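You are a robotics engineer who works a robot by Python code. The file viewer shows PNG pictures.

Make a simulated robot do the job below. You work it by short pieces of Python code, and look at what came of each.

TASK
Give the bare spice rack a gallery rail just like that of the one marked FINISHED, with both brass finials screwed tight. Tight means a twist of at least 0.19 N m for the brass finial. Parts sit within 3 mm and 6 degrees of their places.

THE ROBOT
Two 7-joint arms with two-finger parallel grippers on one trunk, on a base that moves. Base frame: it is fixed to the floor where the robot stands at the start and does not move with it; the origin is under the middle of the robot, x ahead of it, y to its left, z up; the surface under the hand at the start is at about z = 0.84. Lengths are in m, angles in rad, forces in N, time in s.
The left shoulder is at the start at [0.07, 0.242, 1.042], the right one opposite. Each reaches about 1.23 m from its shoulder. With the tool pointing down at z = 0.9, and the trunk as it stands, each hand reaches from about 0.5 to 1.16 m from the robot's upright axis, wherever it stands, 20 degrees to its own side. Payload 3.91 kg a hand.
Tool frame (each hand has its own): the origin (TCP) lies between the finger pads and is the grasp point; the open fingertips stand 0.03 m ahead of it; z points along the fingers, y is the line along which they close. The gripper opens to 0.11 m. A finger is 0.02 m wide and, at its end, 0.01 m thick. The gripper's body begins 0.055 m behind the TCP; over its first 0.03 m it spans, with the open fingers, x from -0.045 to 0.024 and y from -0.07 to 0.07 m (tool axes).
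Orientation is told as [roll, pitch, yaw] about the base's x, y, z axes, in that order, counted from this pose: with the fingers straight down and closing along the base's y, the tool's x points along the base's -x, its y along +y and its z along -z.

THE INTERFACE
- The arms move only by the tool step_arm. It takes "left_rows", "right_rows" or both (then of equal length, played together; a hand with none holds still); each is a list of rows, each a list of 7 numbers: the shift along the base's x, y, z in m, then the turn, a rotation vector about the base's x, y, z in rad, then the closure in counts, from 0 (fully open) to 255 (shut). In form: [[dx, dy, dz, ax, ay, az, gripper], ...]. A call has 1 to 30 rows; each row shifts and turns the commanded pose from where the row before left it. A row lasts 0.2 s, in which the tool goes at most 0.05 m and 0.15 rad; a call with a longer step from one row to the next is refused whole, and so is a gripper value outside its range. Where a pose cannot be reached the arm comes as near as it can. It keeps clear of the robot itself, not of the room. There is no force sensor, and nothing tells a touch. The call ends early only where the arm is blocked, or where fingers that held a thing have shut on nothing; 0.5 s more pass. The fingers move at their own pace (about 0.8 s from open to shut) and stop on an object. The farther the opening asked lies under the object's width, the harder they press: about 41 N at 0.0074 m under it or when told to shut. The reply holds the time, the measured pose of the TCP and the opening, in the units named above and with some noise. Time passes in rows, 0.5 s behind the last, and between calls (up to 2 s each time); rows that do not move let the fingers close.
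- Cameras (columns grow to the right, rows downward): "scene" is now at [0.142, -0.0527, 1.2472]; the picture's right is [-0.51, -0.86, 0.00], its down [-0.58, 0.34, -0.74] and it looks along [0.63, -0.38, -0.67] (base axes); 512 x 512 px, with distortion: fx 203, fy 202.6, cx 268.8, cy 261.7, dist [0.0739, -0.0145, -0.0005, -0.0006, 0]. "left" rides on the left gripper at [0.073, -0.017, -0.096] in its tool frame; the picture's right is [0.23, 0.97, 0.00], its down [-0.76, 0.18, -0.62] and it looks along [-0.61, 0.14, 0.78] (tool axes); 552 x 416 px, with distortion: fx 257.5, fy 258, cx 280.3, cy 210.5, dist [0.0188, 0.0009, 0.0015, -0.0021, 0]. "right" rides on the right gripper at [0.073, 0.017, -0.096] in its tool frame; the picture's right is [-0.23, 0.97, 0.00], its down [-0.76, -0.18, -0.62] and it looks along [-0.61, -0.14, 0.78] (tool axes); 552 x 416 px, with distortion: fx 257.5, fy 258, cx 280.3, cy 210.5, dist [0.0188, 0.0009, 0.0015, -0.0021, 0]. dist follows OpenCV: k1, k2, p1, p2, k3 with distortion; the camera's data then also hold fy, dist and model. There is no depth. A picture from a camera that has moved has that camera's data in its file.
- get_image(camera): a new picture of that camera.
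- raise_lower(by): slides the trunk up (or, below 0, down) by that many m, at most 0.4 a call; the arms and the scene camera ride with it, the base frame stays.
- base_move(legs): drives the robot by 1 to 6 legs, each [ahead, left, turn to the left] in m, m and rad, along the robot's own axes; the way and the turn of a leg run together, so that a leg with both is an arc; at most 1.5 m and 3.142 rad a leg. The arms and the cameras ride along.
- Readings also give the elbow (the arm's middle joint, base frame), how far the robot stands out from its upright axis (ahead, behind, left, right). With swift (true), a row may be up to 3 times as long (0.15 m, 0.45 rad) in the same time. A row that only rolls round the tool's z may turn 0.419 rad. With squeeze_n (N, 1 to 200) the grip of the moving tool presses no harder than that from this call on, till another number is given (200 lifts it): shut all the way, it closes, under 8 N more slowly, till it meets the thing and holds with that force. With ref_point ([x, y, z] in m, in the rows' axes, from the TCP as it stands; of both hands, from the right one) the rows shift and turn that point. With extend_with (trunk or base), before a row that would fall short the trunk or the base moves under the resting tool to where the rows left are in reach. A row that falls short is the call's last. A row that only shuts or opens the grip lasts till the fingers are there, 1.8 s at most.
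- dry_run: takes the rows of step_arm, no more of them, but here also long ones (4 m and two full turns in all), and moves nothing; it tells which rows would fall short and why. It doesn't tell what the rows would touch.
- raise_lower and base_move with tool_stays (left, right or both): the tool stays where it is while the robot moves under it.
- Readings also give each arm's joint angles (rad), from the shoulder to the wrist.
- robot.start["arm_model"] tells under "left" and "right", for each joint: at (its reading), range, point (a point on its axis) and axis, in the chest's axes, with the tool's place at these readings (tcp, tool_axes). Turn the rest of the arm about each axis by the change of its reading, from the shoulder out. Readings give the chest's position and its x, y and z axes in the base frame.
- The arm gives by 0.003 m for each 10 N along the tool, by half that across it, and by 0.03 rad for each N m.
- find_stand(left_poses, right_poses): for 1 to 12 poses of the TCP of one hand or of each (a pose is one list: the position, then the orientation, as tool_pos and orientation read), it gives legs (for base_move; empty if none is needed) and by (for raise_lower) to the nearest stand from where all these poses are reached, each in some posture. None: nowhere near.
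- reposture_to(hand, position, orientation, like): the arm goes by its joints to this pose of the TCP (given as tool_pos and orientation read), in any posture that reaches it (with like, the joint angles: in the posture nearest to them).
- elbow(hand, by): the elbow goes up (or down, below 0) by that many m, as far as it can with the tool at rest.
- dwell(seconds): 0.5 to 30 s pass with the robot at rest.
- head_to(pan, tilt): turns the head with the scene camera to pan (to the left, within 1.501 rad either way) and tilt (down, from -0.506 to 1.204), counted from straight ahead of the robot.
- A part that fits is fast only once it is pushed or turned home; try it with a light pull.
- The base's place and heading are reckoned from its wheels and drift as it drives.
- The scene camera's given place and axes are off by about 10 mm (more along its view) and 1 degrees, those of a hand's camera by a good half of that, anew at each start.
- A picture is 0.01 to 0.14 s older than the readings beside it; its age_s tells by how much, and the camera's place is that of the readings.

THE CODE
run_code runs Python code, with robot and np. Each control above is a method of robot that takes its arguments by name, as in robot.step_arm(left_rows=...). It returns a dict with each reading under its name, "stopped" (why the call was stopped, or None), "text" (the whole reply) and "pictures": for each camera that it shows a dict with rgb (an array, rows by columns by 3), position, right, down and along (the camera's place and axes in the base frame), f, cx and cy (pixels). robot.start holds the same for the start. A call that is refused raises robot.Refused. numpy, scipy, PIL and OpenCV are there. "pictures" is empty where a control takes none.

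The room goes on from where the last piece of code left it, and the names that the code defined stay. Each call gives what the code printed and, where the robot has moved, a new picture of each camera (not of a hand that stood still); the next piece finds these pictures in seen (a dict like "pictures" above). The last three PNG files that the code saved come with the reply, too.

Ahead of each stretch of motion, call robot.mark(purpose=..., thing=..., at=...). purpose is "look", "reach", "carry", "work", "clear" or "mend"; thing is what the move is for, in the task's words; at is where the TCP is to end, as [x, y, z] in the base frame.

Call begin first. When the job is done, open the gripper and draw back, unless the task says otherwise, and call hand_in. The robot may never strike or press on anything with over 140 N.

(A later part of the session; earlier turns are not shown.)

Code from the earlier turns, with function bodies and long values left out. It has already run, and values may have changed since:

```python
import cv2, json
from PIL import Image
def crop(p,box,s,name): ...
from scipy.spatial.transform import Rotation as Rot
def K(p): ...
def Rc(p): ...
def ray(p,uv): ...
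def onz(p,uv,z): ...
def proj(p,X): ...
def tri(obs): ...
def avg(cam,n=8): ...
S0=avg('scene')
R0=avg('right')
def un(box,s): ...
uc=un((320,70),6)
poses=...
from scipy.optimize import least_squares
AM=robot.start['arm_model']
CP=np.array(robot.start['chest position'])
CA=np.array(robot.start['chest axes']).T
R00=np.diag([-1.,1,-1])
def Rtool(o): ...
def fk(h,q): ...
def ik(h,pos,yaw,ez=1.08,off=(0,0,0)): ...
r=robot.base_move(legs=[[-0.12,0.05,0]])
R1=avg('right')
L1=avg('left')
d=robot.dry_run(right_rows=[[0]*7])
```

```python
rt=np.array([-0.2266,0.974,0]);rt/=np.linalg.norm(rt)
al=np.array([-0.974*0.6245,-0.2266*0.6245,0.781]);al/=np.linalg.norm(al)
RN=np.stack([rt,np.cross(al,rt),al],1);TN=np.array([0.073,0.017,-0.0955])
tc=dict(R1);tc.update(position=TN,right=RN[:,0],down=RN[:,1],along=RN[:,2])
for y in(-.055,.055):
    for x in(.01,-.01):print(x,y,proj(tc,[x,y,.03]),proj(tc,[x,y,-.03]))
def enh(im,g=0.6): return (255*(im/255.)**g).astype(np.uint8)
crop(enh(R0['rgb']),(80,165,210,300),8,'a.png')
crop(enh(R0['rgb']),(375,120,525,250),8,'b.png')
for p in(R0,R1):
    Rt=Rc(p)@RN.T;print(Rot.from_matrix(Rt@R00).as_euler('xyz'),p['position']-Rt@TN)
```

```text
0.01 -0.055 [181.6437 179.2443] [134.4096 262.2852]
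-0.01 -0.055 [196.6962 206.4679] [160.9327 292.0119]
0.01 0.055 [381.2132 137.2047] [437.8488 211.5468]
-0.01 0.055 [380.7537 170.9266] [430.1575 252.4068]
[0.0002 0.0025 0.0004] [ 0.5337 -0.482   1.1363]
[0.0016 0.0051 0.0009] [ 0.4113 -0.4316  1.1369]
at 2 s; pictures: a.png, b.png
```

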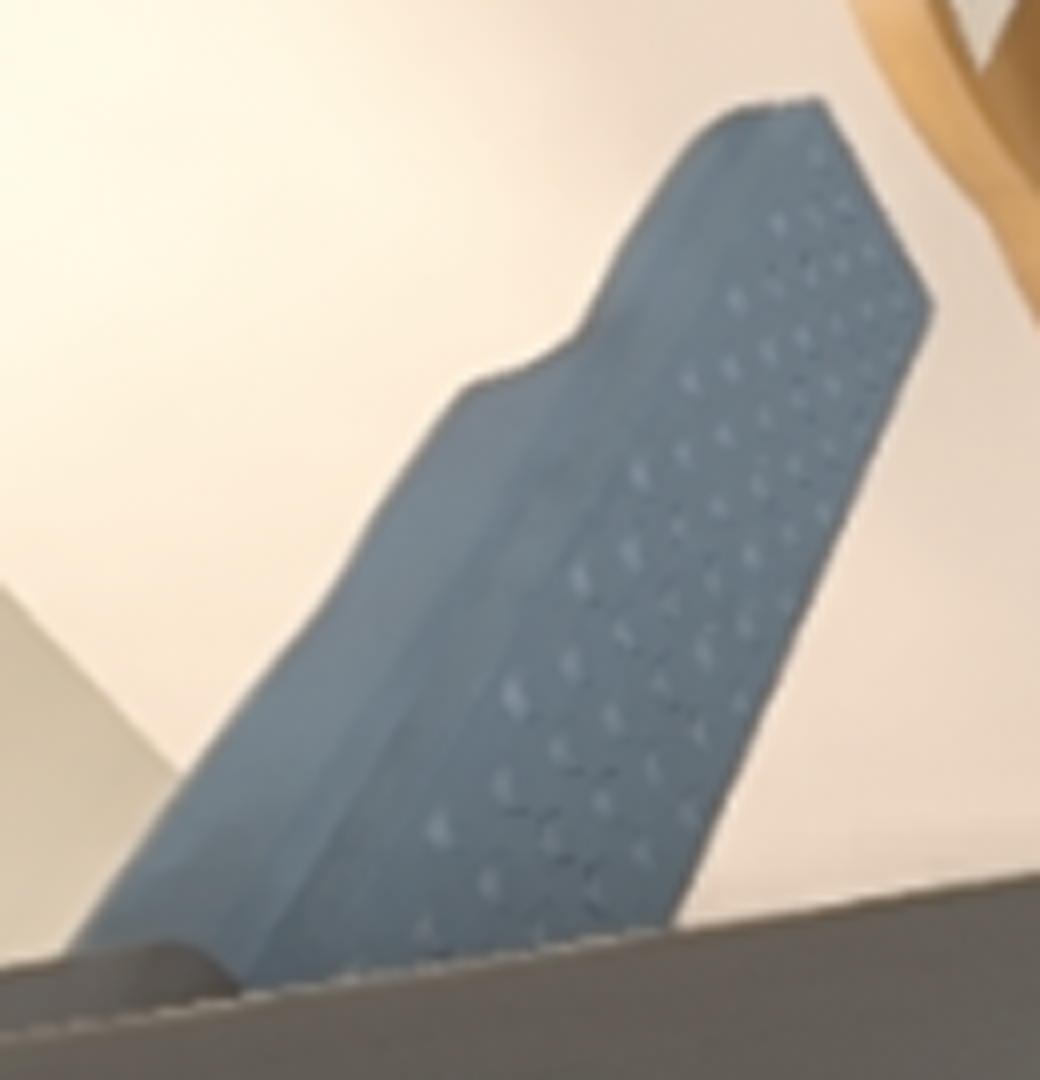

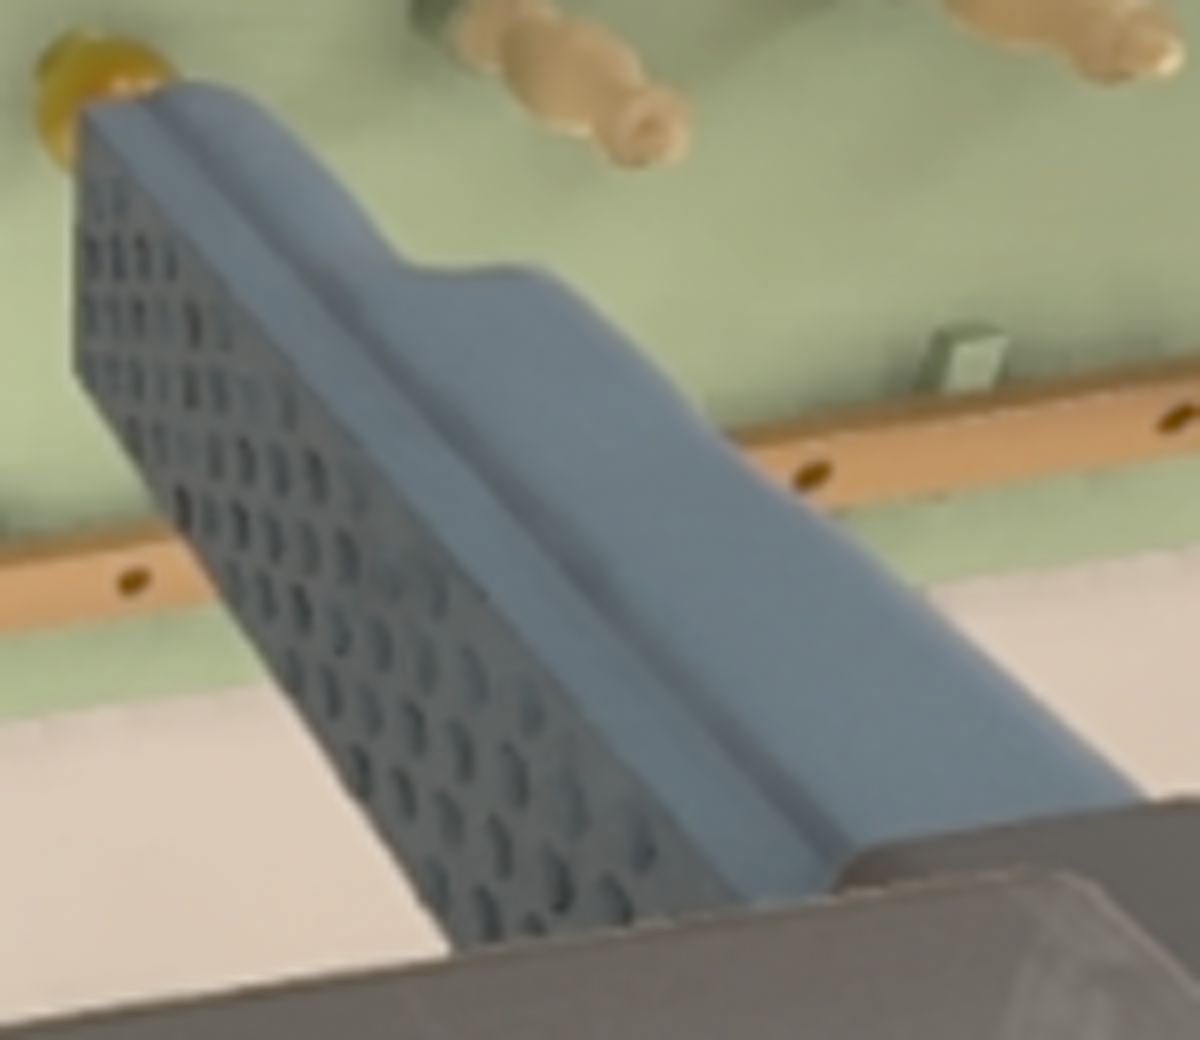

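```python
FING=[(0.1099,( .01,-1),un((80,165),8)(820,95)),(0.1099,(-.01,-1),un((80,165),8)(937,305)),(0.1099,(.01,1),un((375,120),8)(80,104)),(0.1099,(-.01,1),un((375,120),8)(73,374))]
C=dict(p=np.array([0.4113,-0.4319,1.1369]),R=Rot.from_euler('xyz',[0.0015,0.0025,0.0003]),g=0.)
V={'R0':R0,'R1':R1};LOG=[]
R0['rd']=(np.array(robot.start['right_tool_pos']),np.array(robot.start['right_orientation']),.1099);R1['rd']=(np.array(r['right_tool_pos']),np.array(r['right_orientation']),.1099)
def cnt(w): return float(np.clip(255*(1-w/0.11),0,255))
def send(rows,**kw):
    global r
    rows=[[float(x) for x in q] for q in rows]
    r=robot.step_arm(right_rows=rows,**kw)
    for q in rows:
        C['p']=C['p']+q[:3];C['R']=Rot.from_rotvec(q[3:6])*C['R'];C['g']=q[6]
    LOG.append((C['p'].copy(),C['R'],{k:v for k,v in r.items() if k!='pictures'}))
    e=(Rot.from_euler('xyz',r['right_orientation'])*C['R'].inv()).as_rotvec()
    print('t',r['time_s'],'stop',r['stopped'],'cmd',C['p'],C['R'].as_euler('xyz'),'err mm',((r['right_tool_pos']-C['p'])*1e3).round(1),'mrad',(e*1e3).round(0),'w',r['right_width'],'q',r['right_joint angles'],'chest z',r['chest position'][2])
    if r['stopped']: print(r['text'])
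    return r
def plan(pts,R=None,w=None,n=None,rv=None,vmax=0.035,gfrac=(0,0.6),rfrac=(0,1),rad=0.03):
    P=[C['p']]+[np.array(p,float) for p in pts];path=[P[0]]
    for i in range(1,len(P)-1):
        a,b,c=P[i-1:i+2];la=np.linalg.norm(a-b);lc=np.linalg.norm(c-b)
        p0=b+(a-b)/la*min(rad,la/2);p2=b+(c-b)/lc*min(rad,lc/2)
        path+=[(1-t)**2*p0+2*t*(1-t)*b+t*t*p2 for t in np.linspace(0,1,12)]
    path=np.array(path+[P[-1]]);s=np.r_[0,np.cumsum(np.linalg.norm(np.diff(path,axis=0),axis=1)+1e-12)]
    if rv is None: rv=np.zeros(3) if R is None else (R*C['R'].inv()).as_rotvec()
    rv=np.array(rv,float)
    if n is None: n=max(2,int(np.ceil(max(s[-1]/vmax*1.34,np.linalg.norm(rv)/0.145*1.34/(rfrac[1]-rfrac[0])))))
    def prof(t):
        t=np.clip(t,0,1);a=.25;v=1/(1-a)
        return np.where(t<a,v*t*t/(2*a),np.where(t>1-a,1-v*(1-t)**2/(2*a),v*(t-a/2)))
    t=np.linspace(0,1,n+1);u=prof(t);ur=prof((t-rfrac[0])/(rfrac[1]-rfrac[0]))
    X=np.stack([np.interp(u*s[-1],s,path[:,k]) for k in range(3)],1)
    g1=C['g'] if w is None else cnt(w)
    g=C['g']+(g1-C['g'])*np.clip((t-gfrac[0])/(gfrac[1]-gfrac[0]),0,1)
    return [list(X[i+1]-X[i])+list(rv*(ur[i+1]-ur[i]))+[g[i+1]] for i in range(n)]
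def go(pts,kw={},**k): return send(plan(pts,**k),**kw)
def shot(name,n=6):
    p=avg('right',n);p['cmd']=(C['p'].copy(),C['R']);p['rd']=(np.array(r['right_tool_pos']),np.array(r['right_orientation']),r['right_width']);V[name]=p
    Rt=Rc(p)@RN.T;print(name,'cam-derived err mm',((p['position']-Rt@TN-C['p'])*1e3).round(1),'mrad',((Rot.from_matrix(Rt@R00)*C['R'].inv()).as_rotvec()*1e3).round(1))
    return p
def Rz(a): return Rot.from_rotvec([0,0,a])
robot.mark(purpose="reach",thing="light spindle",at=[0.645,-0.272,0.90])
go([[0.47,-0.335,1.07]],R=Rz(0),w=0.045)
p=shot('A');crop(p,(0,0,552,290),2.5,'a.png')
```

```text
t 4.1 stop None cmd [ 0.47  -0.335  1.07 ] [0. 0. 0.] err mm [-1.7  1.   2.3] mrad [ 1.  1. -0.] w 0.0446 q [1.939, 1.239, -1.511, 2.121, -1.255, 1.848, -2.213] chest z 1.0409
A cam-derived err mm [-0.5  1.2  2.2] mrad [ 0.8  1.4 -1.2]
at 4 s; pictures: scene, right, a.png
```

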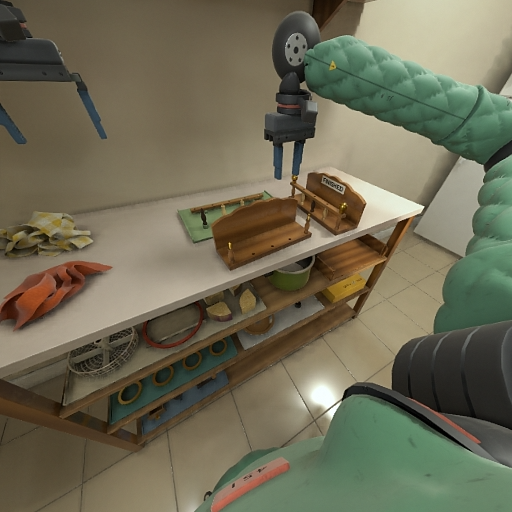

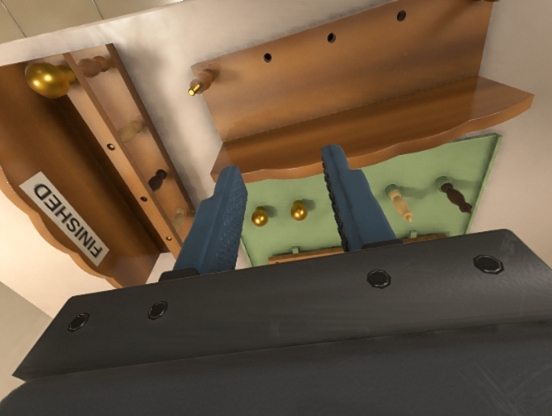

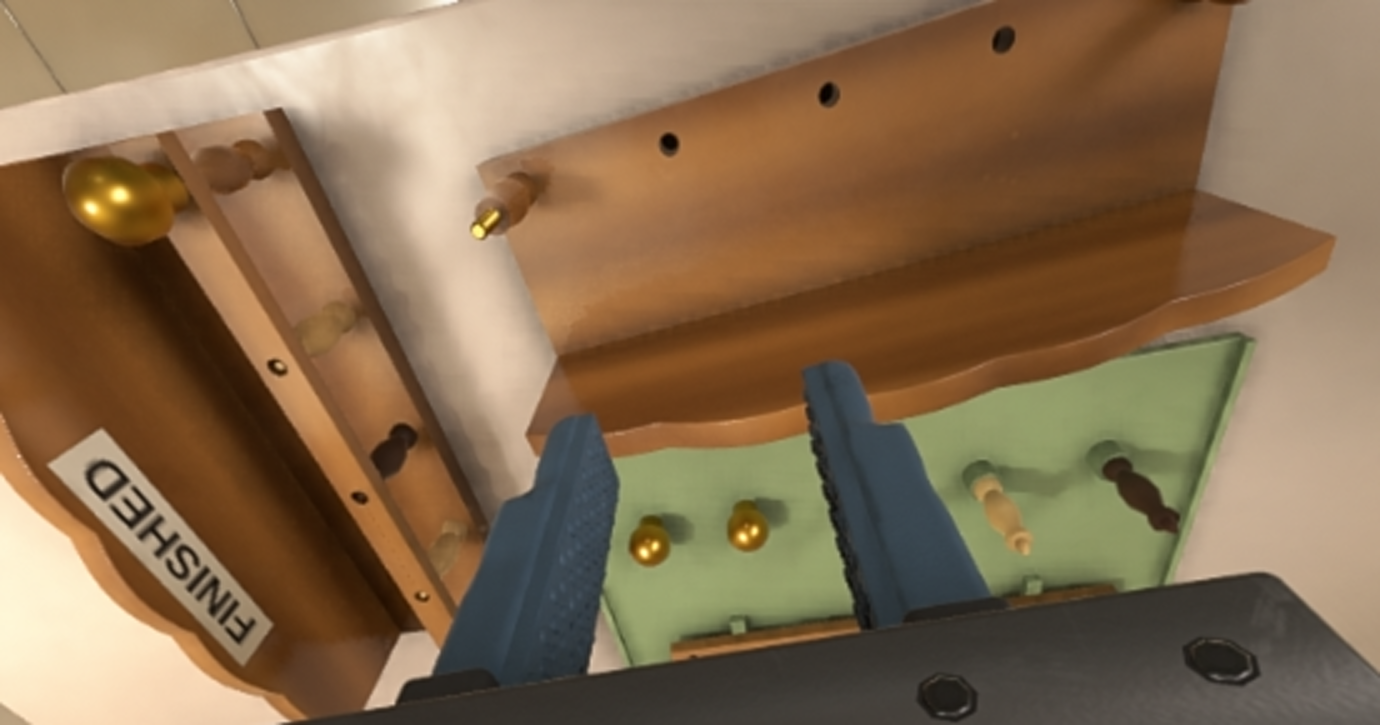

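```python
go([[0.625,-0.275,0.995]])
p=shot('B');crop(p,(0,0,552,290),2.5,'a.png')
```

```text
t 5.9 stop None cmd [ 0.625 -0.275  0.995] [0. 0. 0.] err mm [-0.8  0.7  2.9] mrad [ 1.  3. -0.] w 0.0446 q [1.817, 0.993, -1.593, 1.85, -1.396, 1.707, -2.274] chest z 1.0406
B cam-derived err mm [-0.7  1.1  3.2] mrad [-0.1  4.3  0. ]
at 6 s; pictures: scene, right, a.png
```

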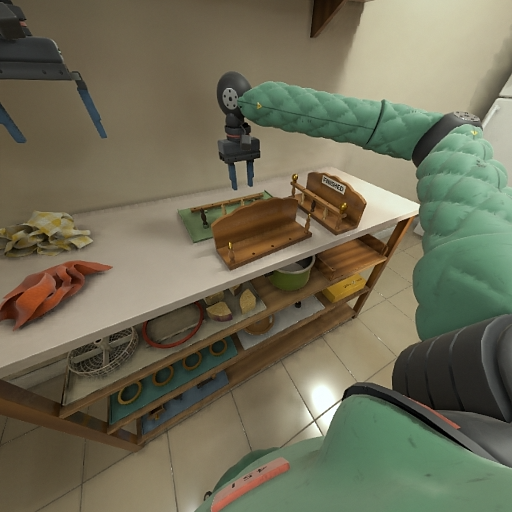

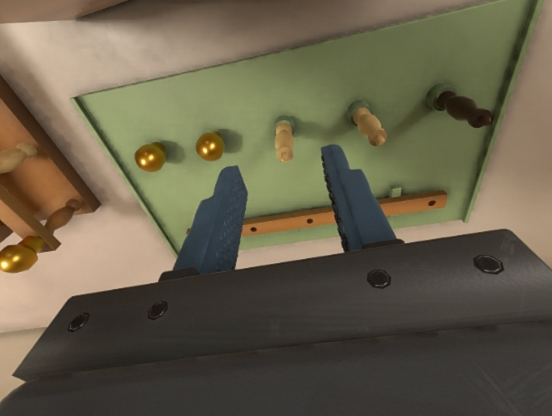

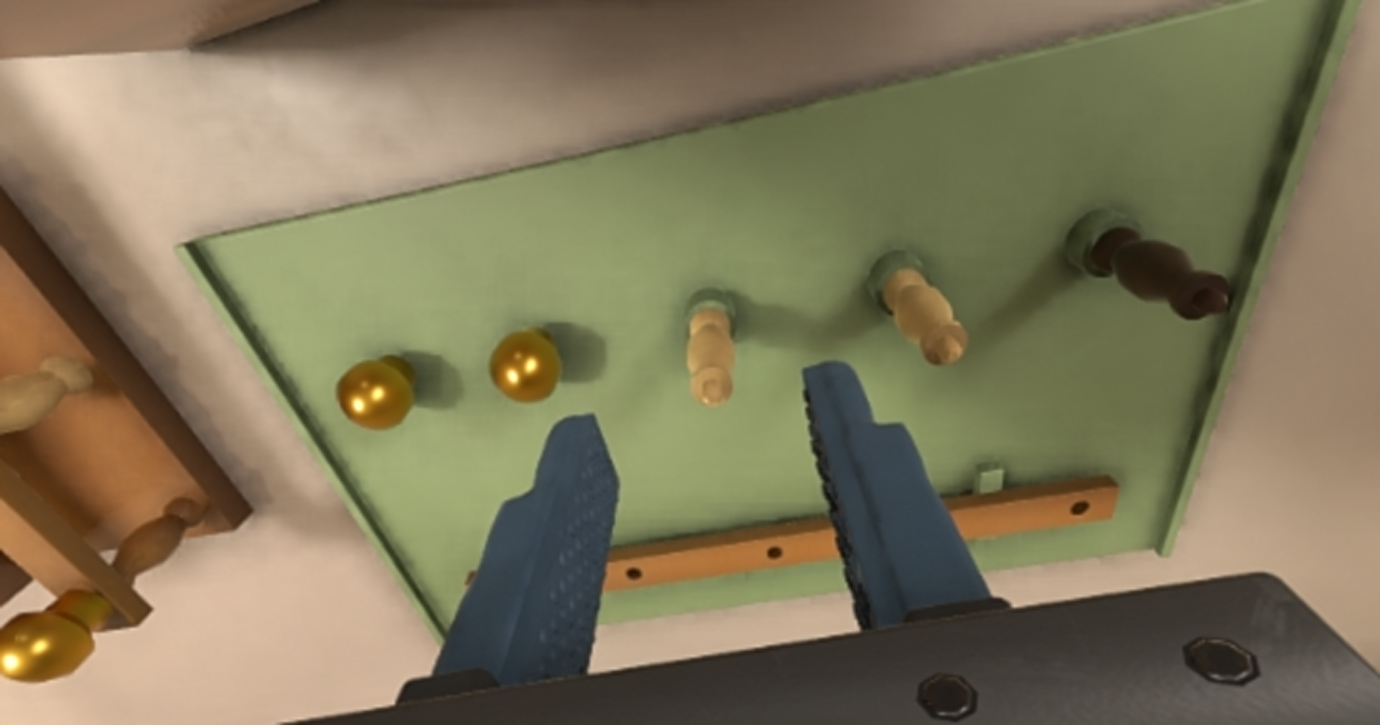

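```python
from scipy import ndimage as ni
def blob(p,uv,rad=7):
    im=p['rgb'][...,0].astype(float);s=8
    xs=np.arange(-rad,rad+1e-9,1/s);X,Y=np.meshgrid(uv[0]+xs,uv[1]+xs)
    a=ni.map_coordinates(im,[Y,X],order=3,mode='nearest');rr=np.hypot(X-uv[0],Y-uv[1])
    bg=np.median(a[(rr>rad*.8)&(rr<rad)]);lo=np.percentile(a[rr<rad*.5],15)
    m=a<(bg+lo)/2;lab,n=ni.label(m);c=np.bincount(lab[rr<rad*.45],minlength=2);c[0]=0
    m=ni.binary_fill_holes(lab==c.argmax());return np.array([X[m].mean(),Y[m].mean()]),2*np.sqrt(m.sum()/np.pi)/s
def sheet(items,name,h=12,s=8,cols=7):
    T=[]
    for p,uv,lab in items:
        xs=(np.arange(2*h*s)+.5)/s-h;X,Y=np.meshgrid(uv[0]+xs,uv[1]+xs)
        t=cv2.remap(enh(p['rgb'],.8),X.astype('f4'),Y.astype('f4'),cv2.INTER_CUBIC)
        c=h*s;cv2.drawMarker(t,(c,c),(0,255,255),cv2.MARKER_CROSS,9,1);cv2.putText(t,lab,(3,14),0,.5,(255,0,255),1);t[-1]=255;t[:,-1]=255;T.append(t)
    while len(T)%cols:T.append(T[0]*0)
    Image.fromarray(np.vstack([np.hstack(T[i:i+cols]) for i in range(0,len(T),cols)])).save(name)
OB={}
def ob(v,n,uv,b=0):
    uv=np.array(uv,float)
    if b:
        for i in range(2): uv,d=blob(V[v],uv,b)
    OB[v,n]=uv
u25=un((0,0),2.5);u1a=un((280,5),5);u1b=un((170,65),6);u0b=un((100,0),3)
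for n,q in dict(r1=(192,773),r2=(430,736),r4=(939,656),r5=(1214,612)).items():ob('R0',n,uc(*q),4.5)
for n,q in dict(h3=(356,376),h2=(619,301),h1=(904,219)).items():ob('R1',n,u1a(*q),7)
for n,q in dict(r1=(961,1108),r2=(1160,1081)).items():ob('R1',n,u1b(*q),3)
for n,q in dict(h3=(669,144),h2=(828,94),h1=(1003,39)).items():ob('A',n,u25(*q),8)
for n,q in dict(r2=(633,573),r3=(774,552),r5=(1079,508)).items():ob('B',n,u25(*q),5.5)
ob('R0','lab1',u0b(196,176));ob('R0','lab2',u0b(167,191));ob('R0','lab3',u0b(324,491));ob('R0','lab4',u0b(310,520))
ob('A','lab1',u25(102,428));ob('A','lab2',u25(47,465));ob('A','lab3',u25(273,626));ob('A','lab4',u25(242,666))
ob('R1','lab3',u1b(224,1020));ob('R1','lab4',u1b(203,1094));ob('R1','lab1',u1b(35,628))
ob('R1','cFR',u1a(46,400));ob('A','cFR',u25(476,165))
ob('R1','cBL',u1a(1187,441));ob('A','cBL',u25(1197,189));ob('R1','cFL',u1a(1306,41))
ob('R0','re5',uc(1283,572));ob('B','re5',u25(1118,485));ob('R0','re5b',uc(1267,631));ob('B','re5b',u25(1112,518))
ob('R0','re1',uc(135,750));ob('R1','re1',u1b(915,1090));ob('A','re1',u25(671,653))
ob('R0','tr1',u0b(624,310));ob('R1','tr1',u1b(720,693));ob('B','tr1',u25(176,247))
ob('R0','fc',u0b(552,541));ob('R1','fc',u1b(612,1019));ob('B','fc',u25(253,511))
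sheet([(V[v],uv,v+n) for (v,n),uv in OB.items()],'a.png')
crop(V['B'],(260,75,500,175),6,'b.png')
crop(enh(V['B']['rgb']),(125,115,365,260),6,'c.png')
```

```text
at 6 s; pictures: a.png, b.png, c.png
```

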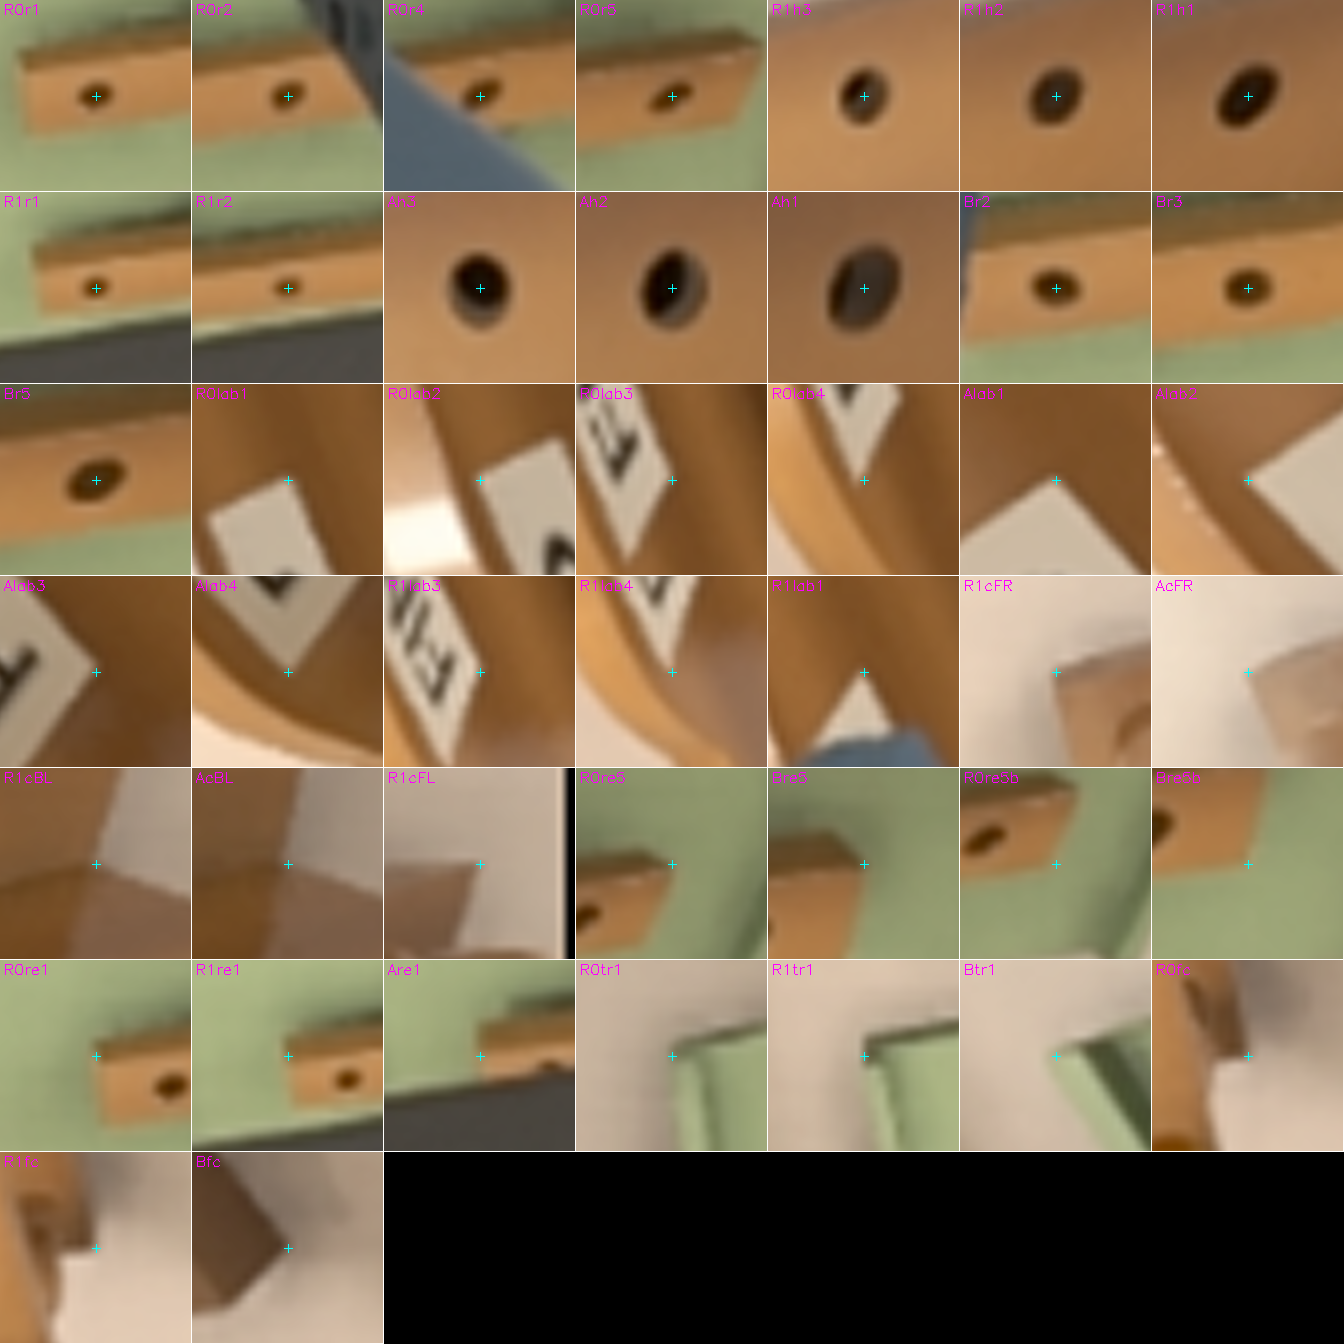

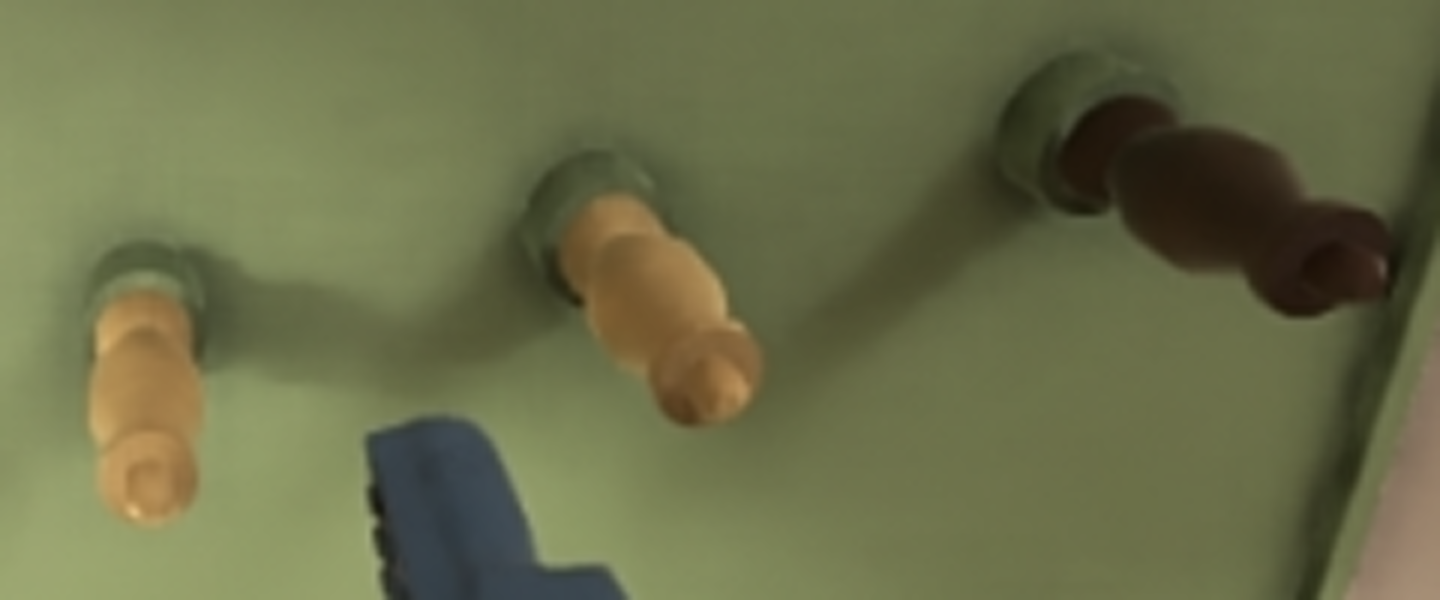

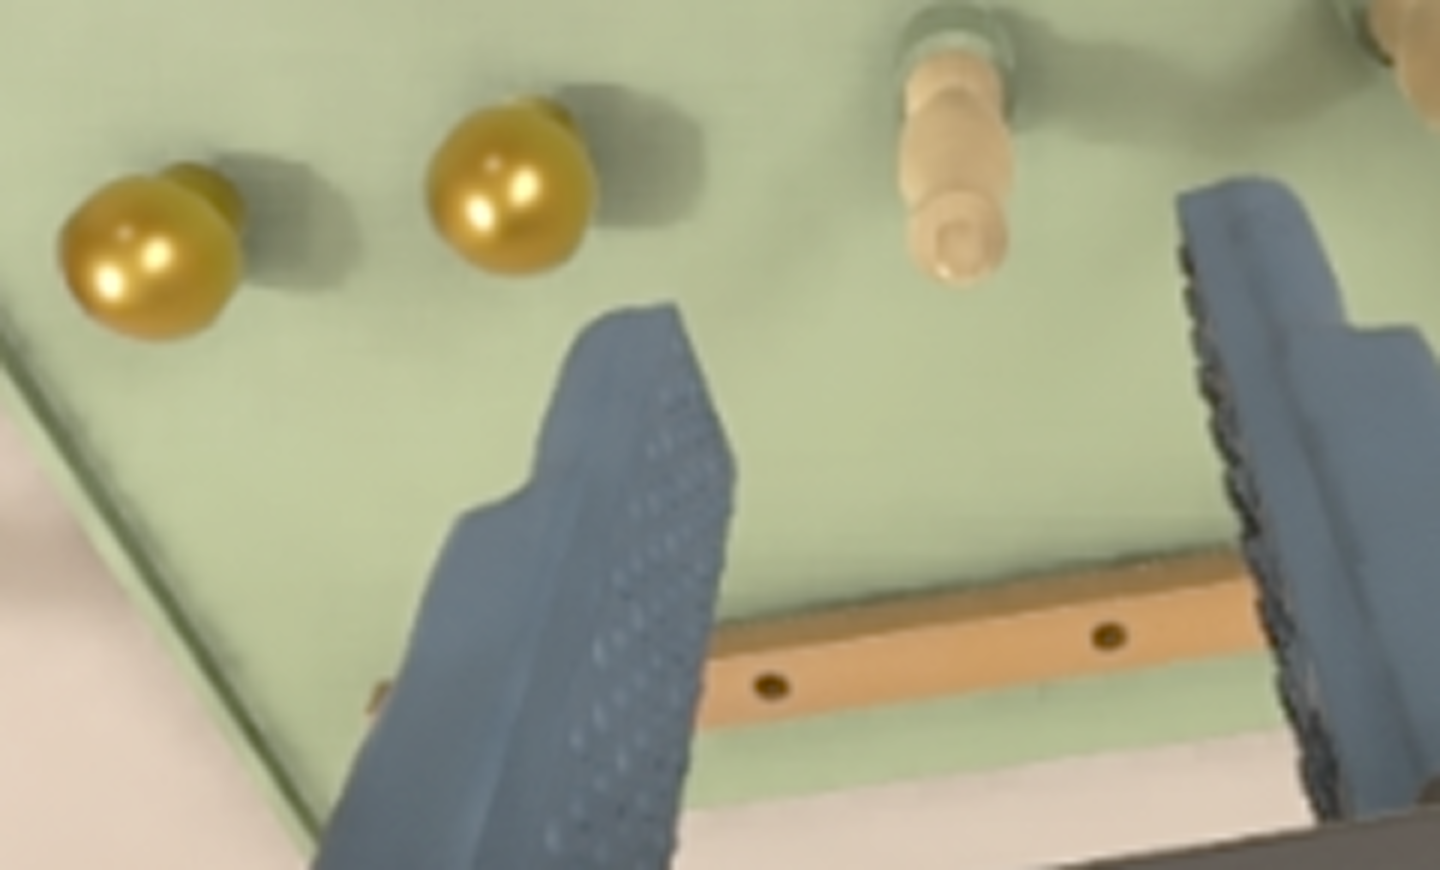

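```python
uBc=un((125,115),6);uBb=un((260,75),6)
FING+=[(0.0446,(.01,-1),uBc(675,299)),(0.0446,(-.01,-1),uBc(739,464)),(0.0446,(.01,1),uBc(1174,194))]
OB['R0','lab4']+=[-.7,.3]
def colblob(p,uv,rad):
    a=p['rgb'].astype(float);f=(a[...,0]-a[...,1])/(a.sum(2)+1);return f
ob('B','f1',uBc(151,257));ob('B','f2',uBc(511,189));ob('R0','f1',uc(163,428));ob('R1','f1',u1b(918,868));ob('R1','f2',u1b(1121,836));ob('A','f1',u25(649.5,546));ob('A','f2',u25(747,531))
ob('B','s1',uBb(147,478));ob('B','s2',uBb(708,380));ob('B','s3',uBb(1328,264));ob('R0','s1',uc(816,396));ob('R0','s2',uc(1175,332))
DIST=np.array(R0['dist']);KR=K(R0)
def pr(c):
    c=np.atleast_2d(c);x=c[:,0]/c[:,2];y=c[:,1]/c[:,2];r2=x*x+y*y;k1,k2,p1,p2,_=DIST;d=1+k1*r2+k2*r2*r2
    return np.stack([KR[0,0]*(x*d+2*p1*x*y+p2*(r2+2*x*x))+KR[0,2],KR[1,1]*(y*d+p1*(r2+2*y*y)+2*p2*x*y)+KR[1,2]],1)
def meas(p):
    Rt=Rc(p)@RN.T
    return [(p['position']-Rt@TN,Rot.from_matrix(Rt@R00)),(p['rd'][0],Rot.from_euler('xyz',p['rd'][1]))]
M=dict(t=TN.copy(),R=RN.copy());PT={};POSE={};NOCMD=set();SIG={}
def cam(v,pose=None):
    p=dict(V[v]) if isinstance(v,str) else dict(v)
    t,R=pose if pose is not None else POSE[v];Rt=R.as_matrix()@R00;Rm=Rt@M['R']
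    p.update(position=t+Rt@M['t'],right=Rm[:,0],down=Rm[:,1],along=Rm[:,2]);return p
def tcam(v):
    p=dict(V[v]);p.update(position=M['t'],right=M['R'][:,0],down=M['R'][:,1],along=M['R'][:,2]);return p
def extra(X):
    o=[]
    for a,b,c in(('h1','h2','h3'),('r1','r2','r3'),('r2','r3','r4'),('r3','r4','r5')):
        if a in X and b in X and c in X:o+=list((X[a]+X[c]-2*X[b])/1e-4)
    o+=[(np.linalg.norm(X['h1']-X['h3'])-np.linalg.norm(X['r2']-X['r4']))/2e-4]
    return o
def BA(verbose=True):
    vs=[v for v in V if any(k[0]==v for k in OB)]
    ns=sorted({n for _,n in OB});ns=[n for n in ns if sum(k[1]==n for k in OB)>1 or n in('r3','r4')]
    ms={v:meas(V[v]) for v in vs}
    X0=[]
    for n in ns:
        o=[(V[v],uv) for (v,m),uv in OB.items() if m==n];X0.append(PT[n] if n in PT else tri(o)[0] if len(o)>1 else onz(*o[0],0.87))
    ks=[k for k in OB if k[1] in ns];vi=np.array([vs.index(k[0]) for k in ks]);pi=np.array([ns.index(k[1]) for k in ks]);UV=np.array([OB[k] for k in ks])
    sg=np.array([SIG.get(k,0.15 if (k[1][0] in 'hr' and len(k[1])==2) else 0.35) for k in ks])[:,None]
    Rb=Rot.concatenate([ms[v][0][1] for v in vs]);R2=Rot.concatenate([ms[v][1][1] for v in vs]);t1=np.array([ms[v][0][0] for v in vs]);t2=np.array([ms[v][1][0] for v in vs])
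    sp=np.array([[.003,.003,.0006] if v=='R0' else [.0005]*3 for v in vs]);sr=np.array([[.0015,.0015,.004 if v=='R0' else .0015] for v in vs])
    ci=[i for i,v in enumerate(vs) if 'cmd' in V[v] and v not in NOCMD];tcm=np.array([V[vs[i]]['cmd'][0] for i in ci]);Rcm=Rot.concatenate([V[vs[i]]['cmd'][1] for i in ci])
    nv=len(vs)
    def unp(x):
        d=x[15:15+6*nv].reshape(nv,6);return TN+x[:3],Rot.from_rotvec(x[3:6]).as_matrix()@RN,t1+d[:,:3],Rot.from_rotvec(d[:,3:])*Rb,x[15+6*nv:].reshape(-1,3),d
    def f(x):
        mt,mR,t,R,X,d=unp(x);Rt=R.as_matrix()@R00
        c=(np.einsum('nji,nj->ni',Rt[vi],X[pi]-t[vi])-mt)@mR
        o=[((pr(c)-UV)/sg).ravel()]
        F=np.array([[np.sign(a[0])*(.01+x[6]),a[1]*(w/2+x[7]),.03+x[8]] for w,a,_ in FING])
        o+=[((pr((F-mt)@mR)-np.array([u for _,_,u in FING]))/.4).ravel(),x[:3]/.005,x[3:6]/.01,x[6:9]/[.0007,.0007,.0006],x[9:12]/.005,x[12:15]/.01]
        o+=[(d[:,:3]/sp).ravel(),(d[:,3:]/sr).ravel(),((t-t2)/sp).ravel(),((R*R2.inv()).as_rotvec()/sr).ravel()]
        o+=[((t[ci]-tcm-x[9:12])/.0004).ravel(),(((R[ci]*Rcm.inv()).as_rotvec()-x[12:15])/.001).ravel(),extra(dict(zip(ns,X)))]
        return np.concatenate(o)
    s=least_squares(f,np.r_[np.zeros(15+6*nv),np.ravel(X0)],x_scale=1e-3,loss='soft_l1',f_scale=2)
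    sd=np.sqrt(np.diag(np.linalg.pinv(s.jac.T@s.jac)))
    mt,mR,t,R,X,d=unp(s.x);M.update(t=mt,R=mR,off=s.x[9:12],roff=s.x[12:15]);PT.update(zip(ns,X));POSE.update({v:(t[i],R[i]) for i,v in enumerate(vs)})
    print('cost',round(s.cost,1),'dof',len(s.fun)-len(s.x),'\nx',(s.x[:15]*1e3).round(1),'\nsd',(sd[:15]*1e3).round(1))
    res=s.fun[:2*len(ks)].reshape(-1,2)*sg
    print('big',[(k,e.round(1)) for k,e in zip(ks,res) if np.linalg.norm(e)>.6],'fing',(s.fun[2*len(ks):2*len(ks)+2*len(FING)]*.4).round(1))
    if verbose:
        for i,n in enumerate(ns):print(n,X[i],(sd[15+6*nv+3*i:][:3]*1e3).round(1))
        for i in ci:print(vs[i],((t[i]-V[vs[i]]['cmd'][0])*1e3).round(1),((R[i]*V[vs[i]]['cmd'][1].inv()).as_rotvec()*1e3).round(1))
BA()
print(onz(cam('B'),OB['B','s3'],PT['s2'][2]))
```

```text
cost 73.0 dof 102 
x [-1.9 -2.3 -0.9 -6.4  0.6 -2.  -0.4  0.6  0.  -0.8  1.1  2.5  0.6  2.7  0. ] 
sd [0.5 0.4 0.9 2.5 2.8 1.8 0.1 0.2 0.6 0.4 0.4 0.4 1.  1.  1. ]
big [(('R1', 'cFR'), array([-0.1,  1.3])), (('A', 'cFR'), array([ 0.1, -0.7])), (('R0', 're1'), array([0.5, 0.4])), (('A', 're1'), array([-0.3, -1. ])), (('R0', 'tr1'), array([-0.2,  0.6])), (('R1', 'tr1'), array([-0. ,  0.8])), (('B', 'tr1'), array([ 0.1, -0.9])), (('R0', 'fc'), array([-0.2, -0.6])), (('R1', 'fc'), array([ 0.2, -1.6])), (('B', 'fc'), array([-0.,  5.]))] fing [-0.1 -0.3 -0.2  0.1 -0.1  0.3 -0.  -0.5  0.2  0.   0.1  0.7  0.1 -0.2]
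cBL [ 0.5066 -0.12    0.8561] [2.  3.3 4.9]
cFR [ 0.4266 -0.4225  0.8532] [0.9 0.8 2.3]
f1 [ 0.6365 -0.4046  0.8692] [0.8 0.7 1.3]
f2 [ 0.6381 -0.3447  0.8698] [0.8 0.6 1.5]
fc [ 0.6949 -0.5141  0.8435] [1.2 1.  1.6]
h1 [ 0.4332 -0.2058  0.8569] [0.7 0.7 1.7]
h2 [ 0.4353 -0.273   0.856 ] [0.7 0.6 1.6]
h3 [ 0.4374 -0.3402  0.8551] [0.7 0.6 1.6]
lab1 [ 0.4759 -0.5895  0.9286] [0.8 1.  1.6]
lab2 [ 0.4759 -0.5889  0.9574] [0.8 1.1 1.6]
lab3 [ 0.596  -0.5951  0.9298] [1.2 1.1 1.8]
lab4 [ 0.5945 -0.5946  0.958 ] [1.1 1.1 1.7]
r1 [ 0.747  -0.4035  0.8663] [1.  0.7 1.4]
r2 [ 0.7491 -0.3363  0.8668] [0.9 0.6 1.4]
r3 [ 0.7511 -0.2692  0.8674] [1.  0.6 1.4]
r4 [ 0.7531 -0.202   0.8679] [1.1 0.6 1.5]
r5 [ 0.7551 -0.1348  0.8685] [1.2 0.8 1.7]
re1 [ 0.7369 -0.418   0.8647] [2.2 0.8 2.7]
re5 [ 0.7478 -0.1192  0.8664] [2.  1.6 2.5]
re5b [ 0.7622 -0.1216  0.871 ] [2.  1.5 2.5]
s1 [ 0.6405 -0.2754  0.9134] [0.8 0.5 1.5]
s2 [ 0.6436 -0.2056  0.913 ] [1.  0.7 1.8]
tr1 [ 0.5757 -0.4521  0.8512] [0.8 0.7 1.3]
A [-0.8  1.2  2.1] [ 0.9  2.4 -0. ]
B [-0.9  1.   2.9] [0.4 3.  0. ]
[ 0.6458 -0.1356  0.913 ]
at 6 s; pictures: none, as the robot has not moved
```

```python
for k in list(OB):
    if k[1] in('fc','tr1','cFR','re1'):del OB[k]
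UP=np.array([0.0084,-0.003,1.]);LEV=Rot.from_rotvec([0.003,0.0084,0])
BA(False)
def T(p): return np.array(p,float)-M['off']
s=PT['s1'];print(s,PT['h1'],PT['h3'],PT['r1'],PT['r5'])
RV=Rot.from_rotvec([0.0015,0.003,0])
go([T([s[0],s[1],0.968]),T([s[0],s[1],0.899])],R=RV,vmax=0.025,rad=0.012)
p=shot('C');crop(p,(190,90,410,270),6,'a.png')
```

```text
cost 21.8 dof 92 
x [-1.8 -2.5 -0.9 -7.  -0.4 -3.  -0.4  0.6  0.  -0.8  1.   2.5  0.8  2.5  0.3] 
sd [0.5 0.4 0.9 2.5 2.8 1.8 0.1 0.2 0.6 0.4 0.4 0.4 1.  1.  1. ]
big [] fing [-0.1 -0.4 -0.2  0.  -0.1  0.4 -0.1 -0.4  0.2 -0.   0.1  0.7  0.1 -0.2]
[ 0.6403 -0.2754  0.9139] [ 0.4332 -0.2059  0.8573] [ 0.4375 -0.34    0.8554] [ 0.747  -0.4031  0.8667] [ 0.7548 -0.1347  0.869 ]
t 7.6 stop None cmd [ 0.6412 -0.2764  0.8965] [0.0015 0.003  0.    ] err mm [-2.3  1.1  1.4] mrad [-1.  0. -0.] w 0.0446 q [1.71, 0.993, -1.646, 1.848, -1.494, 1.587, -2.288] chest z 1.041
C cam-derived err mm [-1.   0.9  1.3] mrad [-0.4 -1.3  0.6]
at 8 s; pictures: scene, right, a.png
```

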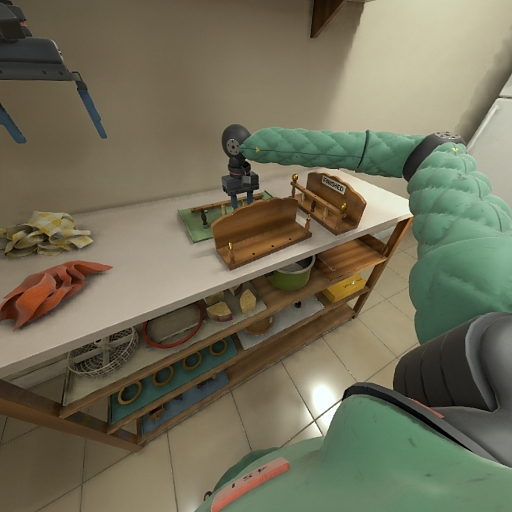

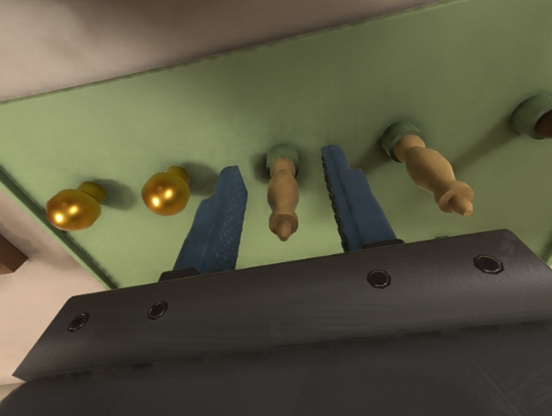

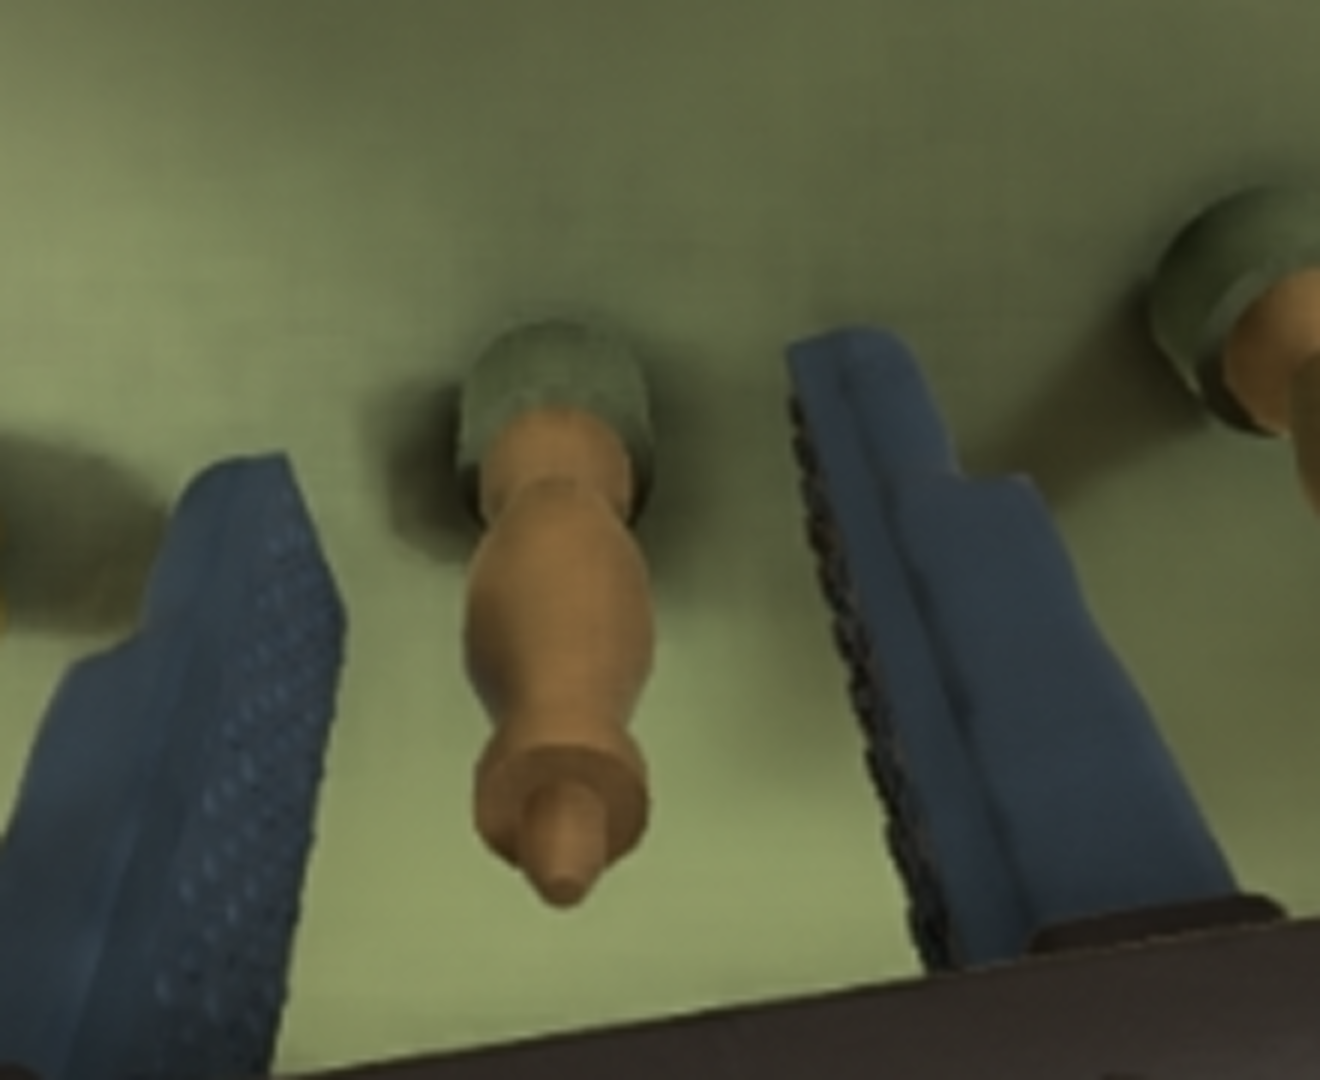

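```python
uC=un((190,90),6)
ob('C','s1',uC(561,805))
crop(enh(V['C']['rgb']),(370,85,552,230),7,'a.png');crop(enh(V['C']['rgb']),(35,150,205,245),8,'b.png')
t=tcam('C')
print([ (z,((proj(t,[0,0,z])-[190,90]+.5)*6-.5).round()) for z in(-.025,-.016,0,.012,.03,.04,.05)])
print(onz(t,uC(561,805),-.016),onz(t,uC(563,893),-.025))
```

```text
[(-0.025, array([564., 914.])), (-0.016, array([562., 821.])), (0, array([559., 683.])), (0.012, array([556., 597.])), (0.03, array([554., 489.])), (0.04, array([553., 438.])), (0.05, array([552., 391.]))]
[ 0.0015  0.0003 -0.016 ] [ 0.0019  0.0004 -0.025 ]
at 8 s; pictures: a.png, b.png
```

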